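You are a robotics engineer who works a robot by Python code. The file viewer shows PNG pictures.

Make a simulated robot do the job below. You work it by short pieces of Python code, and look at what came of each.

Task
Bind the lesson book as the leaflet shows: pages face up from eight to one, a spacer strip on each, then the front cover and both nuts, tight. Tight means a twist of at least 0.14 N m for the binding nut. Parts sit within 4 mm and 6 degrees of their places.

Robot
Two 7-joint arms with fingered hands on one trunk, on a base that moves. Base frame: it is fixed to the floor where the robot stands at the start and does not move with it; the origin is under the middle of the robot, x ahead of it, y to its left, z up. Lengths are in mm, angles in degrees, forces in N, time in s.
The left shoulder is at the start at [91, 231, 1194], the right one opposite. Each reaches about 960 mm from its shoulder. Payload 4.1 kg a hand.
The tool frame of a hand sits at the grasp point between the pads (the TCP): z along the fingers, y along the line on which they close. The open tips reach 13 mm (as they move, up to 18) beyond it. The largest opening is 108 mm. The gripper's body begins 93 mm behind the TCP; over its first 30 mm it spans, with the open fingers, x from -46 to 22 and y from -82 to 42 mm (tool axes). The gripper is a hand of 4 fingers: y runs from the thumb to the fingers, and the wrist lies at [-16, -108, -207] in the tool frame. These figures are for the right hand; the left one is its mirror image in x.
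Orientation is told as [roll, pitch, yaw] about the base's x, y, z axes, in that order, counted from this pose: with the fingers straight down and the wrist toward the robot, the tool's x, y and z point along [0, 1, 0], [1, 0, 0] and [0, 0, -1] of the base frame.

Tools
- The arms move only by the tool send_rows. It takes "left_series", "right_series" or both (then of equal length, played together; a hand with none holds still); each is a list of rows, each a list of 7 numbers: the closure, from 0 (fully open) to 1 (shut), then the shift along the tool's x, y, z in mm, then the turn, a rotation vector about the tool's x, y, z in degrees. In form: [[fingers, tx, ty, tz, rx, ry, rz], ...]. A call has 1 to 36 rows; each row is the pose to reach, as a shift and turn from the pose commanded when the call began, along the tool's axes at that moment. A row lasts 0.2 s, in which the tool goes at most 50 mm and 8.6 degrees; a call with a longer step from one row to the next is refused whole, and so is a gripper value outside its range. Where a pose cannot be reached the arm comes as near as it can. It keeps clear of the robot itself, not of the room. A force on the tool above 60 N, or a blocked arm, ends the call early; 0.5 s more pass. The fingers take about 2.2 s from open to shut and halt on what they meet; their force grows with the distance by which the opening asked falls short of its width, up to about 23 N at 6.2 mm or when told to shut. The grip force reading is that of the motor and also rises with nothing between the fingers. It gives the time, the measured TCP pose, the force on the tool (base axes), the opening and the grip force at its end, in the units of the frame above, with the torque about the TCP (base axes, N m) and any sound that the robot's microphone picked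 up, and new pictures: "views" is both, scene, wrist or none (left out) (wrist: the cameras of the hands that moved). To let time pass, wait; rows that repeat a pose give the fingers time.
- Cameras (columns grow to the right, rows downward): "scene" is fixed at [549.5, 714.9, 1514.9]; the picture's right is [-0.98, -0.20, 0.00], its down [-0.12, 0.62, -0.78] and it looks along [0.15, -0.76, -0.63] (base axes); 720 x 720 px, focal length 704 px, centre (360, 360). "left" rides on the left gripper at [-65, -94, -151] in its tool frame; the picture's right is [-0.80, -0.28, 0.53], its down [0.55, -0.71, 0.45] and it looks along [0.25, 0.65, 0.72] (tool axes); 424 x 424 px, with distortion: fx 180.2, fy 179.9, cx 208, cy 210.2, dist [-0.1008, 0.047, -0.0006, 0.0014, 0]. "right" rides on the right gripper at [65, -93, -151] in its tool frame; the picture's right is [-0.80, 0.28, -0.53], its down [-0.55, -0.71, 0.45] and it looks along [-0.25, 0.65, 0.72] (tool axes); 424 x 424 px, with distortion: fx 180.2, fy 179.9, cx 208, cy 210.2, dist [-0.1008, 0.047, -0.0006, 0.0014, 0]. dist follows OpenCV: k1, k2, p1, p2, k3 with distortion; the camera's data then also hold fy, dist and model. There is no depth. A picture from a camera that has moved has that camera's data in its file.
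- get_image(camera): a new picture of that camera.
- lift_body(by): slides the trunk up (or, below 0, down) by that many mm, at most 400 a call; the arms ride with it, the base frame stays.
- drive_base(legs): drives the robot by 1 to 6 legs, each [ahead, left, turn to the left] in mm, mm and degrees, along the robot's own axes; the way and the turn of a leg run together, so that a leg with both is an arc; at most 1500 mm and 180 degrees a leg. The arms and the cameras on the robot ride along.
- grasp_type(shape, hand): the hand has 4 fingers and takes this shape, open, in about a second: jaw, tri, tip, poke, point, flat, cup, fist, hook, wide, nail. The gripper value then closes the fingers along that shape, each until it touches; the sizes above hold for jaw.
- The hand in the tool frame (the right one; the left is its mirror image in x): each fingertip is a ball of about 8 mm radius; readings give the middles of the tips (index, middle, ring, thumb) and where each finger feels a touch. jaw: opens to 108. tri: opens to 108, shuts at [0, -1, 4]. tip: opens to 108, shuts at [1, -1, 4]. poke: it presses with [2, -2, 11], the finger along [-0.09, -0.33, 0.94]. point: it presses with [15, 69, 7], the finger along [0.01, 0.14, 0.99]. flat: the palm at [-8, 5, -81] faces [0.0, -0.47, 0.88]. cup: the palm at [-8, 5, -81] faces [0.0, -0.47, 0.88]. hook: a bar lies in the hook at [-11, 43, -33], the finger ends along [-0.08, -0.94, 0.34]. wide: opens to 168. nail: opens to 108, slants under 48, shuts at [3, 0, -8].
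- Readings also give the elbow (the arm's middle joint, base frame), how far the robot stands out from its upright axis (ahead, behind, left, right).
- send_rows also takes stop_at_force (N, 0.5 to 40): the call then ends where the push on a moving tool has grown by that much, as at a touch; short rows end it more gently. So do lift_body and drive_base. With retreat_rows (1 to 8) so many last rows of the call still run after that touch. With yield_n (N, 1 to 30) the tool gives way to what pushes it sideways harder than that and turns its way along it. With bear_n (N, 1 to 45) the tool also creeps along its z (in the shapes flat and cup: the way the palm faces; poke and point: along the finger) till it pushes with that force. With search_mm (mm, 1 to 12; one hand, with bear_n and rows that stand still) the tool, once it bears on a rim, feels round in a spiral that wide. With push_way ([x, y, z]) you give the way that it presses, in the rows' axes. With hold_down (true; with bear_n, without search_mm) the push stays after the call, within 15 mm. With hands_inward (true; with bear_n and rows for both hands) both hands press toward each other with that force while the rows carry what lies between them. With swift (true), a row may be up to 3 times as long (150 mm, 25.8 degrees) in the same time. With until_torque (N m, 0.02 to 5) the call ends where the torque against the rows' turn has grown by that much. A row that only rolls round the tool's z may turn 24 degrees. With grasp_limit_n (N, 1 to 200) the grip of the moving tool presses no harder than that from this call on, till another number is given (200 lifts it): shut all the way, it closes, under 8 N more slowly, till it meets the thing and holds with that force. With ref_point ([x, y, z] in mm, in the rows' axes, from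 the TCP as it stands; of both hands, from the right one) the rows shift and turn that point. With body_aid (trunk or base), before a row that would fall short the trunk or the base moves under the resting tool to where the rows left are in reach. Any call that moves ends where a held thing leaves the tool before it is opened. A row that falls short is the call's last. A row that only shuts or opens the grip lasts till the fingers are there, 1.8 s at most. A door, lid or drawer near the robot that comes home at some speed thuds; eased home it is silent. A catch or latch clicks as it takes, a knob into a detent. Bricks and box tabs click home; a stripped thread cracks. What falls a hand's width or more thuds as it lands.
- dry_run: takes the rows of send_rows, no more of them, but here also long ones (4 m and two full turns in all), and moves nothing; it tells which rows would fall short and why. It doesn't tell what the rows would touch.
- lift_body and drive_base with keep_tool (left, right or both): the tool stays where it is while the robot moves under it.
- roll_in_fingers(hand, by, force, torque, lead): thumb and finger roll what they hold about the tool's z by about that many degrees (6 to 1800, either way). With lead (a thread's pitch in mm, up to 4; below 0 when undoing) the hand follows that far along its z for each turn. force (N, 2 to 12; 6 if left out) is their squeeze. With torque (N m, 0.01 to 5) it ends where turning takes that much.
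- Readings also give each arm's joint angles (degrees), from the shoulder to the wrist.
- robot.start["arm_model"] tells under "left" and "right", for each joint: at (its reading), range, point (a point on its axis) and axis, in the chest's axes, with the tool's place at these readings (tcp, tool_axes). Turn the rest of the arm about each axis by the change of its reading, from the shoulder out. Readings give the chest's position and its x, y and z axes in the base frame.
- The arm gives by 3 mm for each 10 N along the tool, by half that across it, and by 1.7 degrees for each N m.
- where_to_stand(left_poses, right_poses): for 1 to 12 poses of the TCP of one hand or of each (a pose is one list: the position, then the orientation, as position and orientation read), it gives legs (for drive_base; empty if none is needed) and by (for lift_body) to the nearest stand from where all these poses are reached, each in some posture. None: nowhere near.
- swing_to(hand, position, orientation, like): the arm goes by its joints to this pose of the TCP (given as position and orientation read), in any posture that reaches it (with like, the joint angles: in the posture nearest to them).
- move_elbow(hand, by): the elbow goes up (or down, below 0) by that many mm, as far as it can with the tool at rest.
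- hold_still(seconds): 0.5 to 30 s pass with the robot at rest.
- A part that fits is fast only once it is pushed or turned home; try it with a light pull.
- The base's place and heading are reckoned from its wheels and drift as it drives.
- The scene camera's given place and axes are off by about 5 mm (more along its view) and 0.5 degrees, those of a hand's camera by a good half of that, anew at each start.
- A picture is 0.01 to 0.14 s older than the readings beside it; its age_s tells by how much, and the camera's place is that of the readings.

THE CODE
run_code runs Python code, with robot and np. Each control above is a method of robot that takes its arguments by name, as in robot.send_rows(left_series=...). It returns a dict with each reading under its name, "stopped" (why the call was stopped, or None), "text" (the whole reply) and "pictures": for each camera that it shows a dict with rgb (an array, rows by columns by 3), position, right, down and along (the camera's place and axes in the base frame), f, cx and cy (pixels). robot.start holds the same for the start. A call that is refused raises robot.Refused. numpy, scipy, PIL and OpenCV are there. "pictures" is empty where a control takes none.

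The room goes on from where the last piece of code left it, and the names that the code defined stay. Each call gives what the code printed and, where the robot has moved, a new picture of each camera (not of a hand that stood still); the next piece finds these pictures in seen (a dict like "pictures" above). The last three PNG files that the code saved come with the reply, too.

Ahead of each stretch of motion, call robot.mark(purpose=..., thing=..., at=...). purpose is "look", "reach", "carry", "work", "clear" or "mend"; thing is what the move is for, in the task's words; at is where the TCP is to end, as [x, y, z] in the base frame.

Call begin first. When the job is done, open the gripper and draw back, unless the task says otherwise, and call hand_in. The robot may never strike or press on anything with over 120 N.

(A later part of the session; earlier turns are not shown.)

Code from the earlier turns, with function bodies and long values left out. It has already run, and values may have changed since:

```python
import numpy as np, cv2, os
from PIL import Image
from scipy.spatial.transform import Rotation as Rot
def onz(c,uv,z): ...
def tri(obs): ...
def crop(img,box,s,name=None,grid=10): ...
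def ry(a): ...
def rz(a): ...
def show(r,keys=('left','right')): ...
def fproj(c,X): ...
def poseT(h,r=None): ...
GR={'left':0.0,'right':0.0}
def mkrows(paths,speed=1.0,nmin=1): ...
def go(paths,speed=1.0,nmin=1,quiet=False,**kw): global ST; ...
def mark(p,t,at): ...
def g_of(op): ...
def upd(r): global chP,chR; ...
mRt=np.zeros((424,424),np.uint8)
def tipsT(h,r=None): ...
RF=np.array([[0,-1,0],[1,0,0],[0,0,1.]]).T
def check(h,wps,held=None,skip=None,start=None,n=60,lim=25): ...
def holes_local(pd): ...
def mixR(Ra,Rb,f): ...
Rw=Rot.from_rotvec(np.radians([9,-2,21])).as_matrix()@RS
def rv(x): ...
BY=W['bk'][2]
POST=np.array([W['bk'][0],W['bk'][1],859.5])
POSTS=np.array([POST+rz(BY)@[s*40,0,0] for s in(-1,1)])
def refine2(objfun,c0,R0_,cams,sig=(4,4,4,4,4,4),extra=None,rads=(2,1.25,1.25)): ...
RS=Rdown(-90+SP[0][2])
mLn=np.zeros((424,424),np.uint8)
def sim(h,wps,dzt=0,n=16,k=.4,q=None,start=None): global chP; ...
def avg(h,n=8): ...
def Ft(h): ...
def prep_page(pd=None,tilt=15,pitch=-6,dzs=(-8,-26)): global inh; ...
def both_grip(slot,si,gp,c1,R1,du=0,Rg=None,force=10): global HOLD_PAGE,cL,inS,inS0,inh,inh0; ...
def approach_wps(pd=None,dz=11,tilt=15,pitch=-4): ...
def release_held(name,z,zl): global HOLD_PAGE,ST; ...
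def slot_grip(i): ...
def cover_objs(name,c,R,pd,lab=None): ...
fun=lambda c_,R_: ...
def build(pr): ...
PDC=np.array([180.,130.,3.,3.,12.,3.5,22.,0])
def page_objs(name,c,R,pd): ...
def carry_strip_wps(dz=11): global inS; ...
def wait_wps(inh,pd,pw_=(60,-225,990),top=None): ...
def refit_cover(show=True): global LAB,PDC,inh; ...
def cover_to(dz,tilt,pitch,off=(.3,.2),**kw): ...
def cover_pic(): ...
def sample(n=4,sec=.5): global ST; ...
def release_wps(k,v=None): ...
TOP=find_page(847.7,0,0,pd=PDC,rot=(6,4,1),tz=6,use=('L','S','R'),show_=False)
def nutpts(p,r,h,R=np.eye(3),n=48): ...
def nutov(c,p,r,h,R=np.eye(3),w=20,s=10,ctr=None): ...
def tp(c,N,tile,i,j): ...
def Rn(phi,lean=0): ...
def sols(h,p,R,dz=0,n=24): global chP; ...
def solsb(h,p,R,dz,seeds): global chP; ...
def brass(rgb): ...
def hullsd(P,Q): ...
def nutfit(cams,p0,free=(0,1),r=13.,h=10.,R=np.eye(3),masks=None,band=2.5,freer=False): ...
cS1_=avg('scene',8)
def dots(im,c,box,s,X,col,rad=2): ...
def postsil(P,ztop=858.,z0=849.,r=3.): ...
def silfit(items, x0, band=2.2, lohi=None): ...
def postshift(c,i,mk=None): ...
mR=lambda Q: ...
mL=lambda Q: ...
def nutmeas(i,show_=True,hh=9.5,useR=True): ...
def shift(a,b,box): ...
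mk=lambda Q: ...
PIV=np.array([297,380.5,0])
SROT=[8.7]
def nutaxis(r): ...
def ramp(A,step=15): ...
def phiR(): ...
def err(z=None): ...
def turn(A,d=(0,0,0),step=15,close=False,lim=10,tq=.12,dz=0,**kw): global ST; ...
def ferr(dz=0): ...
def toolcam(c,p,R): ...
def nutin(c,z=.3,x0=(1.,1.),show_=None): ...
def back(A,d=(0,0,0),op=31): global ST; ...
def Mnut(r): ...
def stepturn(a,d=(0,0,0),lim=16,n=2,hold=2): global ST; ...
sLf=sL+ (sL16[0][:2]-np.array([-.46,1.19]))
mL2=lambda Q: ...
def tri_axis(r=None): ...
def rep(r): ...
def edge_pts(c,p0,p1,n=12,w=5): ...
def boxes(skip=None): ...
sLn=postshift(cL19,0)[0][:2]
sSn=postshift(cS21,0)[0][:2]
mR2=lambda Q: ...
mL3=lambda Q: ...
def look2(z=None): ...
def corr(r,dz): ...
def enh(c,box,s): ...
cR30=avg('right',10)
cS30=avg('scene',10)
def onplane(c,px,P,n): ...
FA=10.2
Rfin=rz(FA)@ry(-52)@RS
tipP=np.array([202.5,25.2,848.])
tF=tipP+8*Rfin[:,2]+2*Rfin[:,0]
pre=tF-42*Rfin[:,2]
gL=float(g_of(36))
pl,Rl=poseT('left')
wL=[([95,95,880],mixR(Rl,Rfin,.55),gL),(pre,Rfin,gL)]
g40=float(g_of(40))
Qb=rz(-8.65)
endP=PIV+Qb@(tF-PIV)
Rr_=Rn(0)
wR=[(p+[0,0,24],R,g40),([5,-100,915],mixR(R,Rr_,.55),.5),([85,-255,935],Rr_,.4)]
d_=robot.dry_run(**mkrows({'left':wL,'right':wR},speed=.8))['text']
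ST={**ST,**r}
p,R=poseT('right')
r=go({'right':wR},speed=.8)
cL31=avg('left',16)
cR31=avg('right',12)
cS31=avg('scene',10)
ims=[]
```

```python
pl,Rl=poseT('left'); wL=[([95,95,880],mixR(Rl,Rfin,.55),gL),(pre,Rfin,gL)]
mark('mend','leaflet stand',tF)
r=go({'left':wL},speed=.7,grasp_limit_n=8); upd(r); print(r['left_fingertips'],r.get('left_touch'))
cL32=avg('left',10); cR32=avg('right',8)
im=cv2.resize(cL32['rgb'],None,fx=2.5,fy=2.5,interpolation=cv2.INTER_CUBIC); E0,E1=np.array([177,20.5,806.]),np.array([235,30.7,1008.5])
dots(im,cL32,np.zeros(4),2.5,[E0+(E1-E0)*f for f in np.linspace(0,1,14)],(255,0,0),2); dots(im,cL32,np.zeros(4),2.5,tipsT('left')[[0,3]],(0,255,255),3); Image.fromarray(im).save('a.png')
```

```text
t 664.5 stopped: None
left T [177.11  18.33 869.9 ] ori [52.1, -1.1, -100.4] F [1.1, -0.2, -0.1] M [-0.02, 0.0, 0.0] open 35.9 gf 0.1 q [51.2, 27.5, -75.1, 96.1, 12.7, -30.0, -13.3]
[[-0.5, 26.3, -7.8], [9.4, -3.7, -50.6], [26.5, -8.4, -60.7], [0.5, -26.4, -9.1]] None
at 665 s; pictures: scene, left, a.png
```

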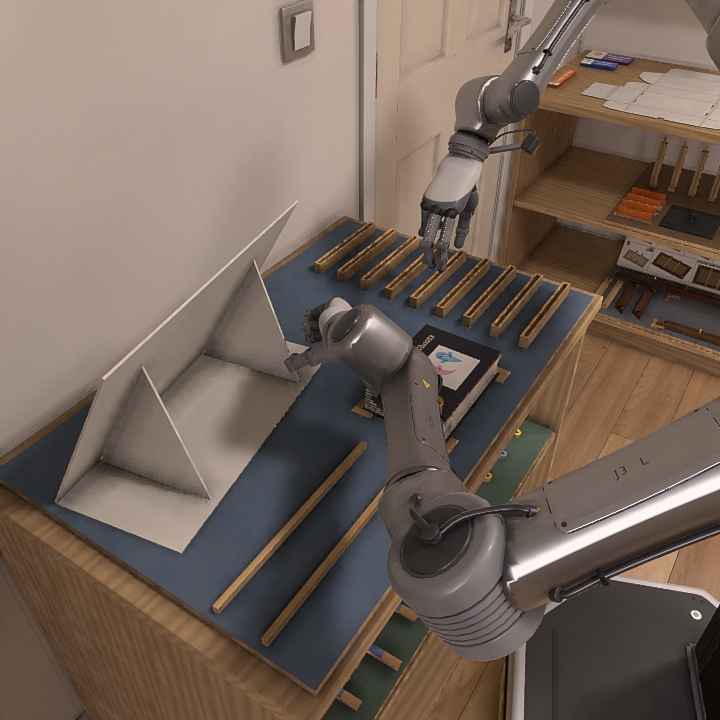

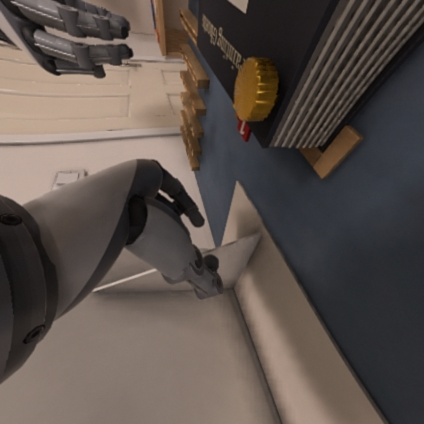

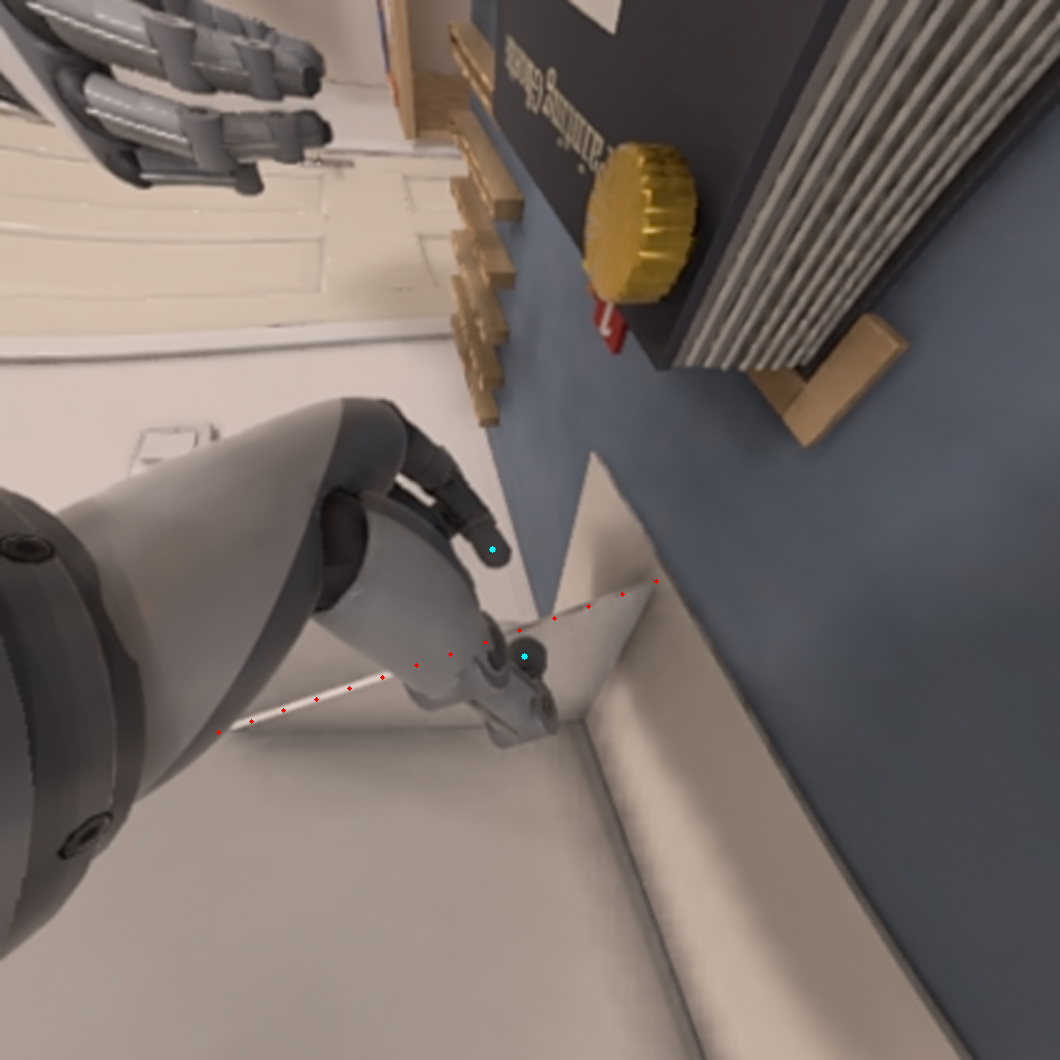

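```python
c=avg('left',24); im=crop(c['rgb'],(222,30,372,185),7,grid=10); im=np.clip(255*(im/255.)**.8,0,255).astype(np.uint8); Image.fromarray(im).save('a.png')
box=np.array([222,42,302,135]); im=crop(c['rgb'],box,11,grid=10); im=np.clip(255*(im/255.)**.7,0,255).astype(np.uint8)
x,e=silfit([(c,lambda x:fproj(c,np.vstack(nutpts(np.r_[x[0],POSTS[1][1],x[1]],x[2],x[3]))),lambda Q:~((Q[:,1]>112)&(Q[:,0]<252))&~((Q[:,0]<246)&(Q[:,1]<74)))],[38,851,12.3,10]); print(x,e)
lo,hi=nutpts(np.r_[x[0],POSTS[1][1],x[1]],x[2],x[3],n=36); dots(im,c,box,11,lo,(255,0,0)); dots(im,c,box,11,hi,(0,255,0)); Image.fromarray(im).save('b.png')
for px in ((296,72),(283,100),(268,141)): print('cover edge z if v=12:',onplane(c,px,np.array([0,12.,0]),np.array([0,1.,0])))
```

```text
[ 41.31 852.81  13.14   9.59] 0.251
cover edge z if v=12: [ 27.98  12.   848.55]
cover edge z if v=12: [ 39.06  12.   848.78]
cover edge z if v=12: [ 61.58  12.   846.72]
at 665 s; pictures: a.png, b.png
```

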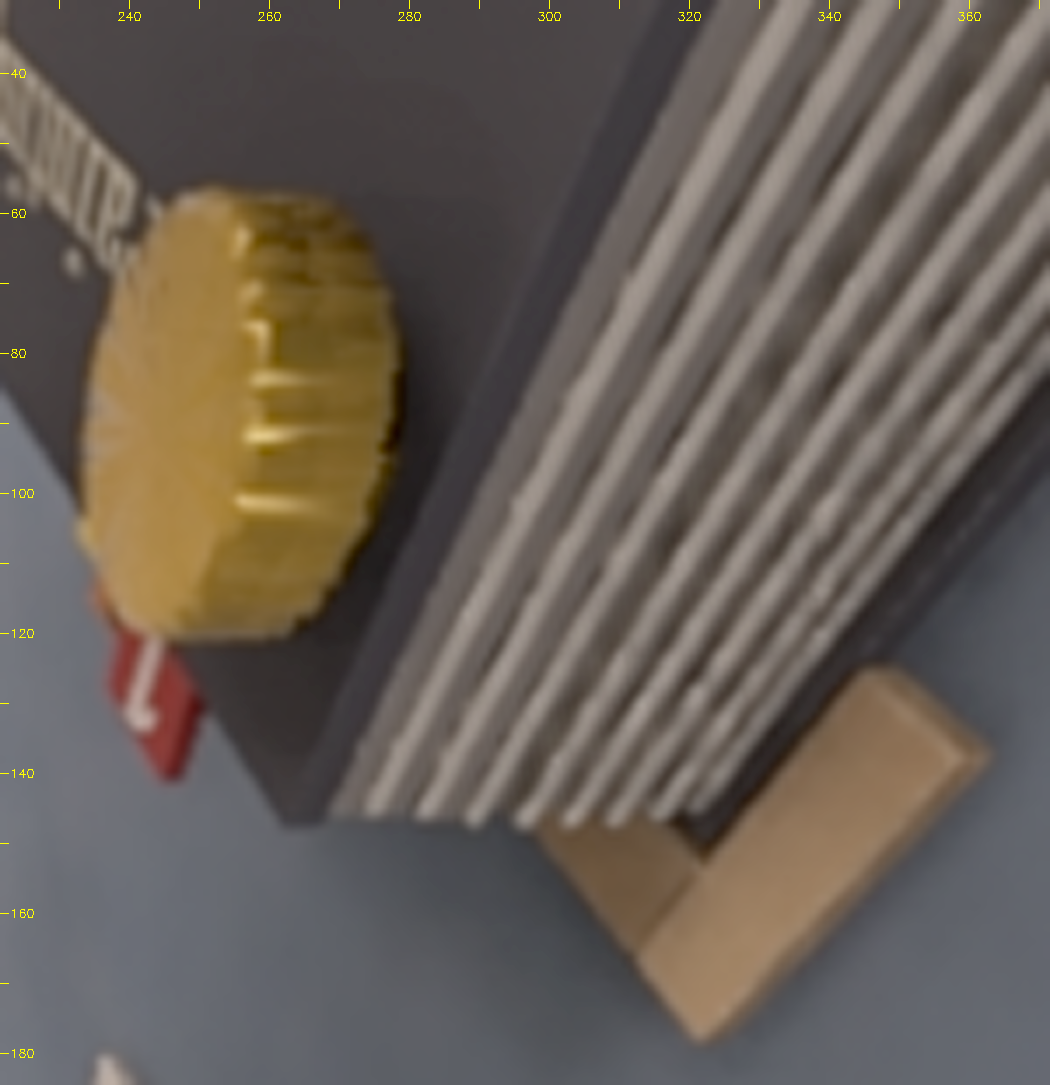

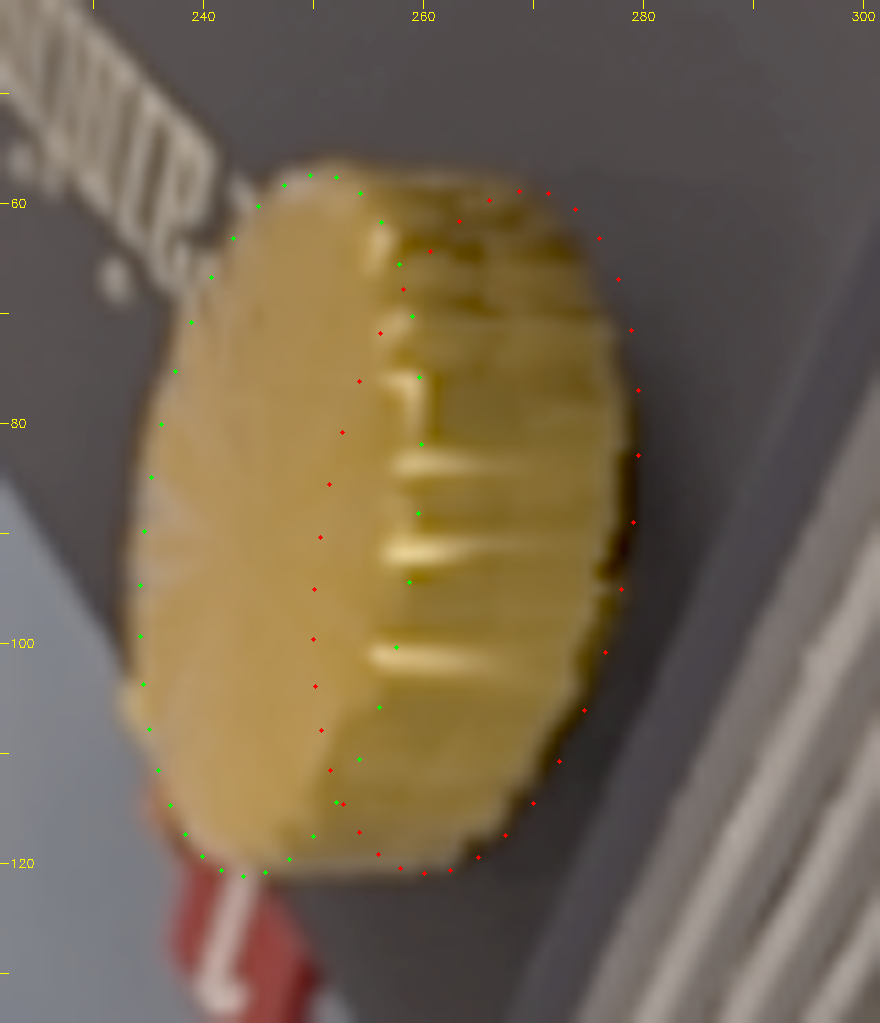

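```python
r=go({'left':[(tF,Rfin,gL)]},speed=.4,nmin=5,stop_at_force=4); print(r.get('left_touch'))
assert not r['stopped']
r=robot.send_rows(left_series=[[1.,0,0,0,0,0,0]]*2,grasp_limit_n=9); ST={**ST,**r}; GR['left']=1.; show(r,('left',)); print(r.get('left_touch'),Ft('left'))
tc=r.get('left_touch')
if tc and tc[0] and tc[3] and r['left_opening']<9:
    pl,Rl=poseT('left'); rows=[]
    for a in ramp(8.65,.8):
        Q=rz(-a); dd=(Q-np.eye(3))@(pl-PIV); rows.append([1.]+[float(v) for v in Rl.T@dd]+[float(v) for v in np.degrees(Rot.from_matrix(Rl.T@Q@Rl).as_rotvec())])
    r=robot.send_rows(left_series=rows,stop_at_force=10); ST={**ST,**r}; show(r,('left',)); print(r.get('left_touch'),Ft('left'))
cS33=avg('scene',8)
Image.fromarray(np.hstack([crop(c['rgb'],(20,170,400,600),2.4,grid=20) for c in (cS1_,cS33)])).save('a.png')
```

```text
t 666.6 stopped: None
left T [210.05  28.58 847.  ] ori [52.1, -1.1, -100.5] F [-0.2, 0.4, 1.0] M [0.0, -0.02, -0.02] open 35.9 gf 0.1 q [52.5, 24.7, -76.0, 86.5, 15.1, -23.4, -15.4]
[None, [13.8, 6.9, -24.7], [33.8, 7.9, -33.5], None]
t 668.7 stopped: None
left T [210.51  28.77 846.7 ] ori [52.1, -1.1, -100.4] F [0.7, -1.6, -0.3] M [0.01, 0.03, 0.0] open 0.7 gf 9.0 q [52.5, 24.7, -75.9, 86.4, 15.1, -23.4, -15.4]
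[[-3.1, 4.5, -8.2], None, None, [-3.2, 0.6, -9.1]] [ 1.24 -1.23 -0.3 ]
t 671.6 stopped: None
left T [158.86  47.57 845.4 ] ori [52.0, -1.1, -108.8] F [0.4, -0.6, 0.0] M [-0.03, -0.02, 0.04] open 0.3 gf 8.8 q [53.5, 34.2, -81.6, 95.7, 18.3, -16.5, -18.2]
[[-2.6, 4.0, -7.5], None, None, [-2.5, 1.0, -8.8]] [ 0.59 -0.41  0.  ]
at 672 s; pictures: scene, left, a.png
```

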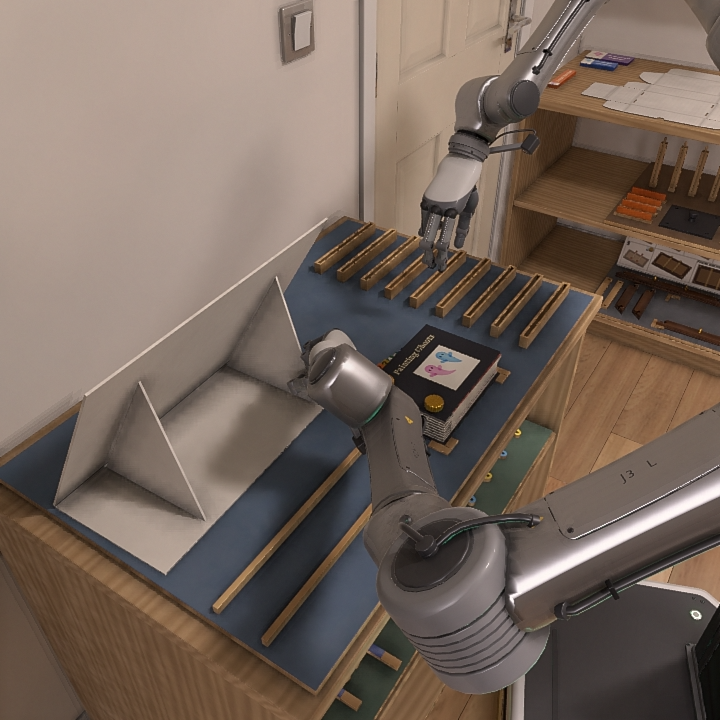

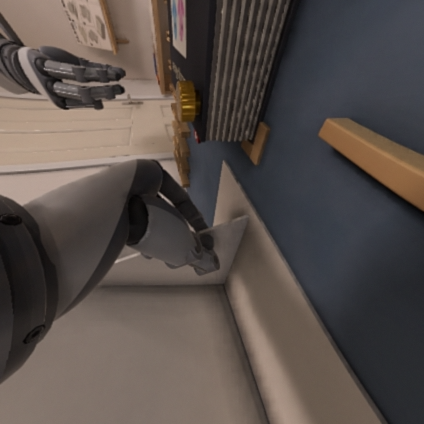

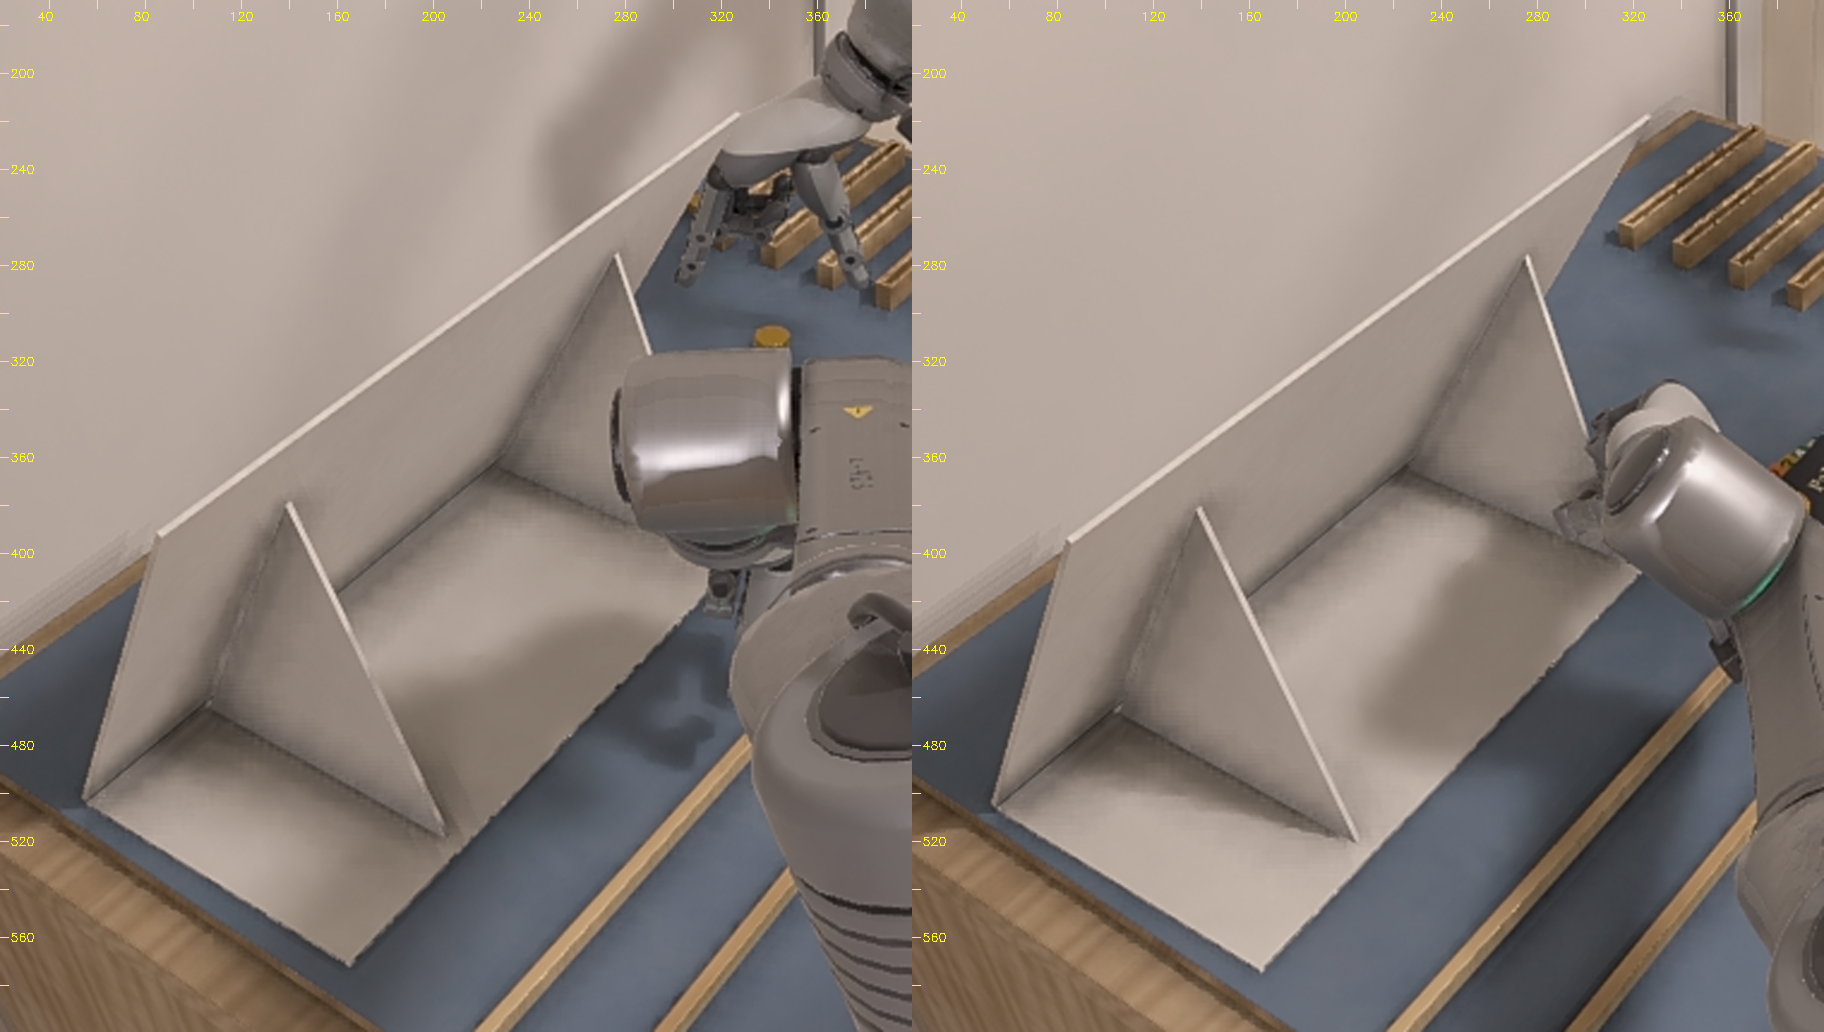

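```python
c=avg('left',30); print(c['position']); box=np.array([160,65,235,145]); im=crop(c['rgb'],box,13,grid=5); im=np.clip(255*(im/255.)**.65,0,255).astype(np.uint8); im2=im.copy()
for z,col in ((849,(0,255,255)),(853,(255,0,0)),(862,(0,255,0))): dots(im2,c,box,13,nutpts(np.r_[POSTS[1][:2]+[2,0],z],13,0,n=36)[0],col)
Image.fromarray(np.hstack([im,im2])).save('a.png'); cSide=c
```

```text
[ -3.18 137.98 883.45]
at 672 s; pictures: a.png
```

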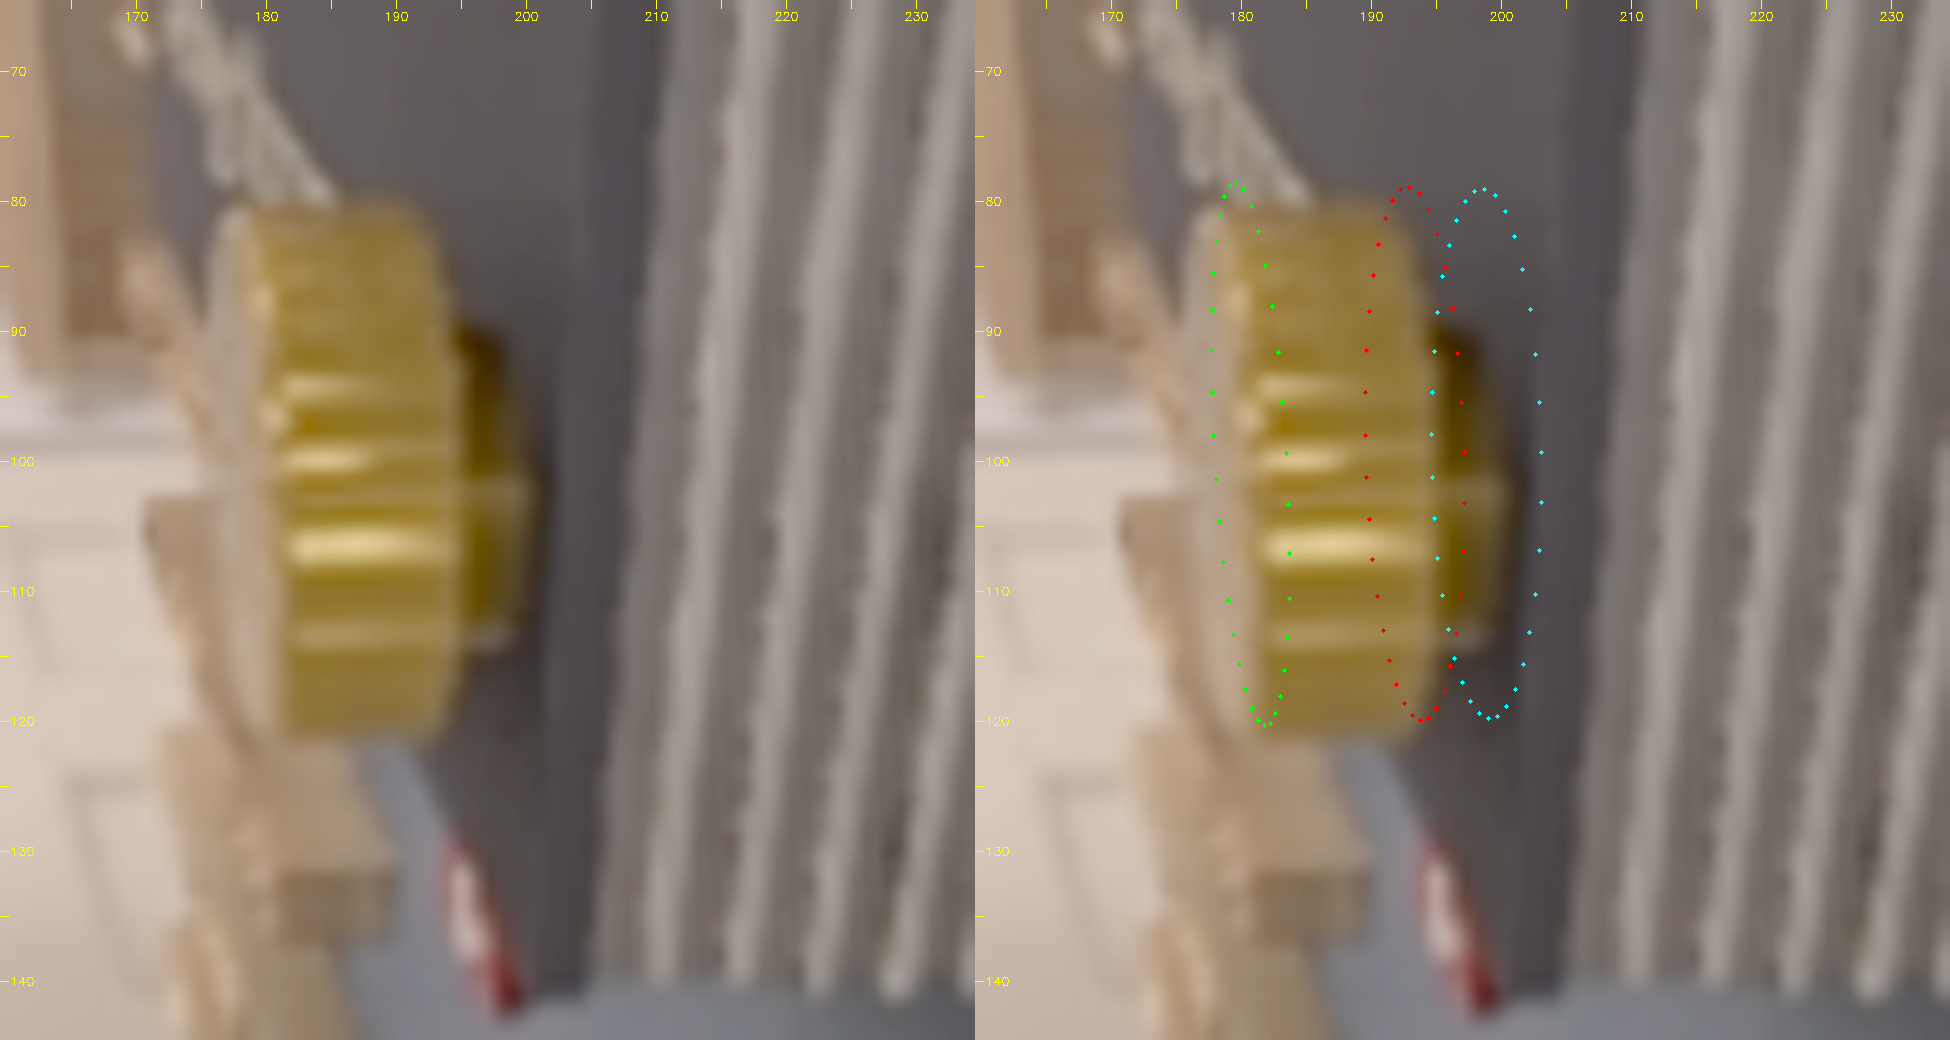

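```python
SROT[0]=0; pl,Rl=poseT('left'); g30=float(g_of(30)); Rend=mixR(Rl,Rw,.6)
wL=[(pl-40*Rl[:,2],Rl,g30),([55,110,925],mixR(Rl,Rend,.5),.5),([-10,170,960],Rend,.35)]
check('left',wL,lim=40); d_=robot.dry_run(**mkrows({'left':wL},speed=.7))['text']; print(d_[:120]); assert d_.startswith('every')
mark('clear','leaflet stand',[-10,170,960])
r=robot.send_rows(left_series=[[g30,0,0,0,0,0,0]]); ST={**ST,**r}; GR['left']=g30; print(r['left_opening'],r.get('left_touch'))
r=go({'left':wL},speed=.7); upd(r); show(r)
cL34=avg('left',16); cR34=avg('right',12); cS34=avg('scene',10)
Image.fromarray(cv2.resize(cS34['rgb'],None,fx=1.5,fy=1.5,interpolation=cv2.INTER_CUBIC)).save('a.png')
Image.fromarray(np.hstack([cv2.resize(c['rgb'],None,fx=2.1,fy=2.1,interpolation=cv2.INTER_CUBIC) for c in (cL34,cR34)])).save('b.png')
```

```text
clear: {('hand', 'table'): (24.6, np.float64(0.0), 0), ('hand', 'fin'): (-10.7, np.float64(0.24), 0), ('hand', 'stack'): (31.2, np.float64(0.0), 6), ('hand', 'postF'): (37.9, np.float64(0.14), 6)}
every row is in reach
left fingertips at the last pose, as now bent (base frame): [[683.0, 134.0, 965.0], [674.0, 145.0,
29.9 None
t 675.6 stopped: None
left T [-12.03 170.26 959.7 ] ori [22.5, 2.6, -96.5] F [-0.5, 1.0, -0.2] M [0.0, 0.0, 0.01] open 68.3 gf 0.0 q [76.7, 66.6, -92.8, 131.5, 59.2, -30.9, -10.1]
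t 675.6 stopped: None
left T [-12.03 170.26 959.7 ] ori [22.5, 2.6, -96.5] F [-0.5, 1.0, -0.2] M [0.0, 0.0, 0.01] open 68.3 gf 0.0 q [76.7, 66.6, -92.8, 131.5, 59.2, -30.9, -10.1]
right T [  76.93 -254.75  933.3 ] ori [0.0, -0.6, 67.4] F [-0.6, -0.9, 0.5] M [-0.03, -0.01, 0.01] open 63.0 gf 0.1 q [102.6, 89.3, -131.1, 130.5, 111.5, -15.8, -36.5]
at 676 s; pictures: scene, left, a.png, b.png
```

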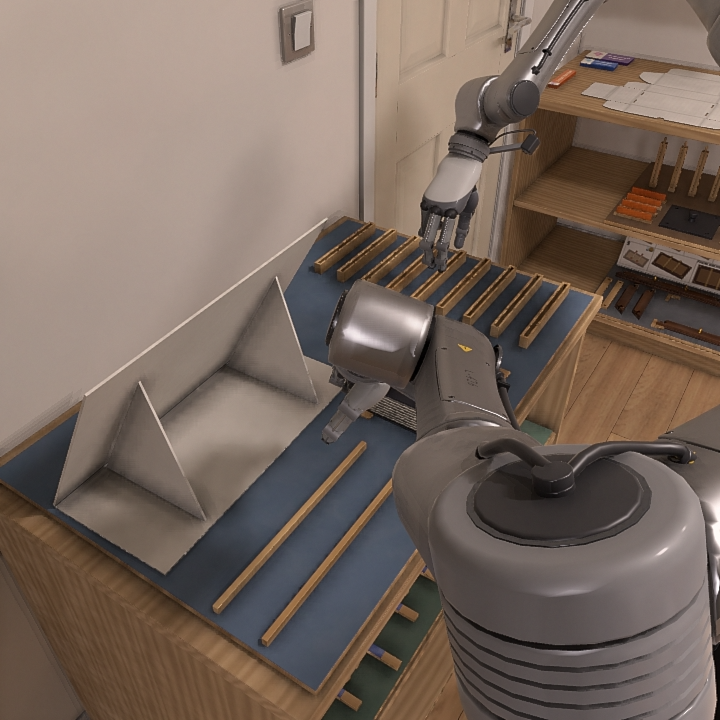

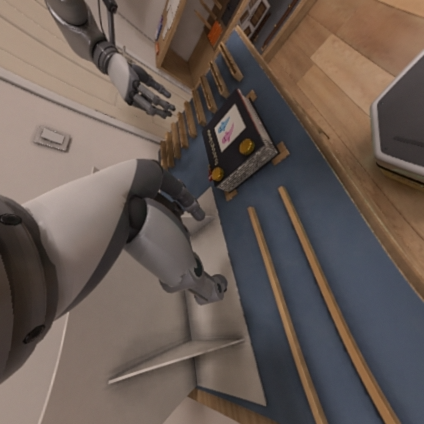

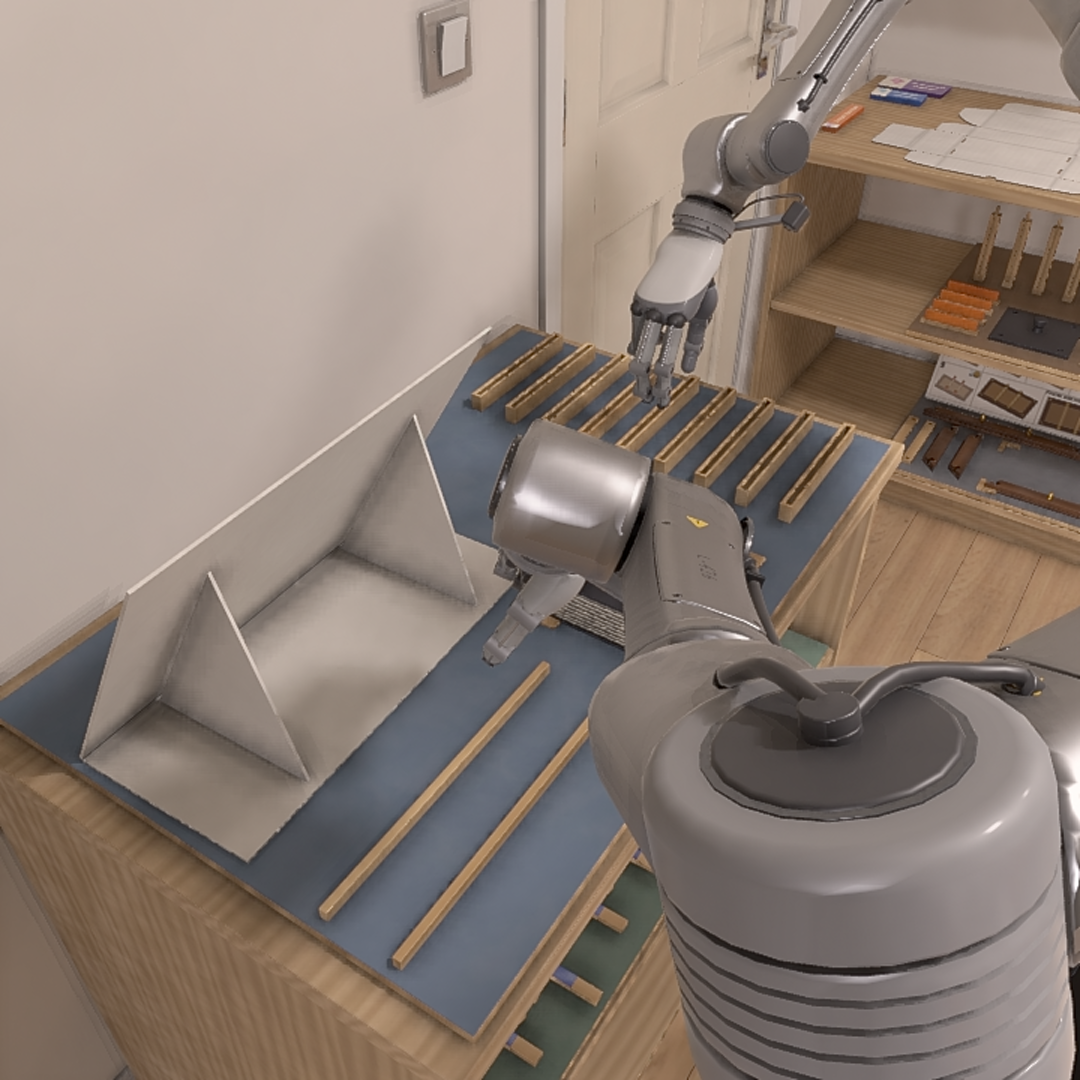

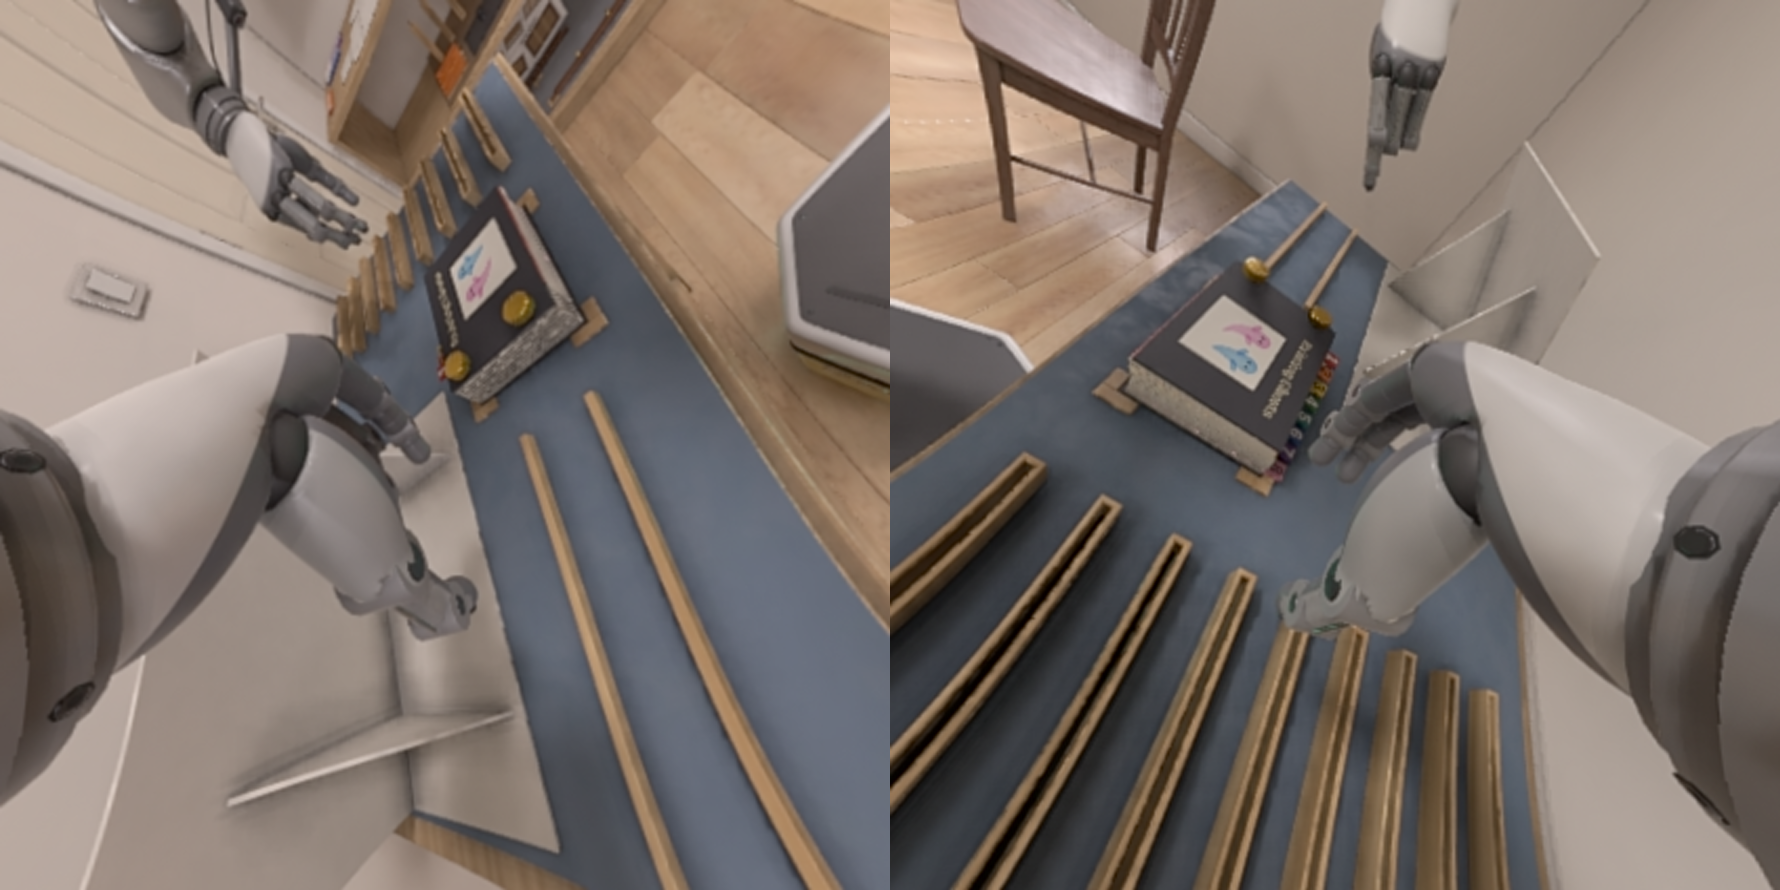

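```python
try:
    fun=lambda c,Rr:page_objs('pg',c,Rr,PDC)
    Rp=rz(BY)@RF; hm=np.r_[POST[:2],847.5]; c0=hm-Rp@holes_local(PDC).mean(0)
    c1,R1,info=refine2(fun,c0,Rp,[(cL31,mLn),(cR34,mRt),(cL34,mLn)])
    Hh=c1+holes_local(PDC)@R1.T; print('centre off',c1-c0,'turn',np.degrees(Rot.from_matrix(R1@Rp.T).as_rotvec()),'holes',Hh,info['stat'])
except Exception as ex: print('fit failed',ex)
print('stand corners old',onz(cS34,np.array([55.,502]),805),onz(cS34,np.array([166.,571]),805),'now',onz(cS34,np.array([54.,504.5]),805),onz(cS34,np.array([165.7,573.5]),805))
Image.fromarray(np.hstack([crop(cR34['rgb'],(95,115,235,245),7,grid=0),crop(cL34['rgb'],(190,80,300,210),7,grid=0)])).save('a.png')
```

```text
centre off [-0.04 -0.01 -0.59] turn [-0.34  0.26 -0.77] holes [[-40.97  -0.74 846.64]
 [ 39.03  -0.47 846.27]] [(0, 131, 0.24), (1, 138, 0.23), (2, 145, 0.2)]
stand corners old [297.31 380.8  805.  ] [104.03 375.56 805.  ] now [295.   384.14 805.  ] [101.86 378.17 805.  ]
at 676 s; pictures: a.png
```

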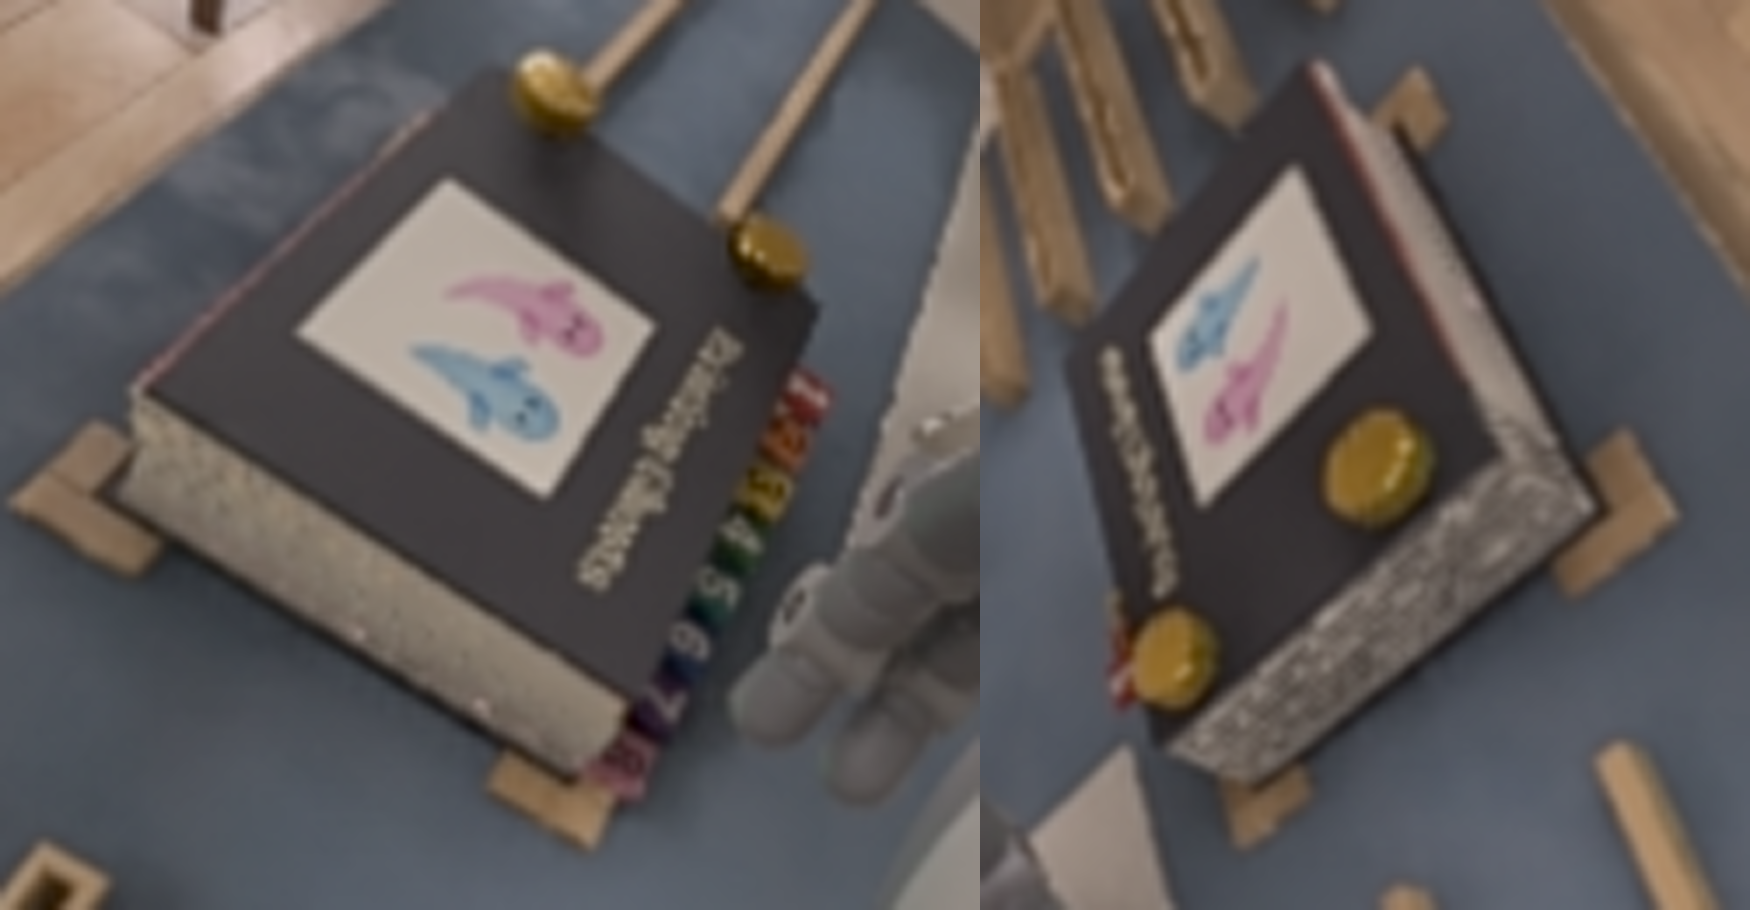

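Request:
hand_in()

```text
Handed in.
```

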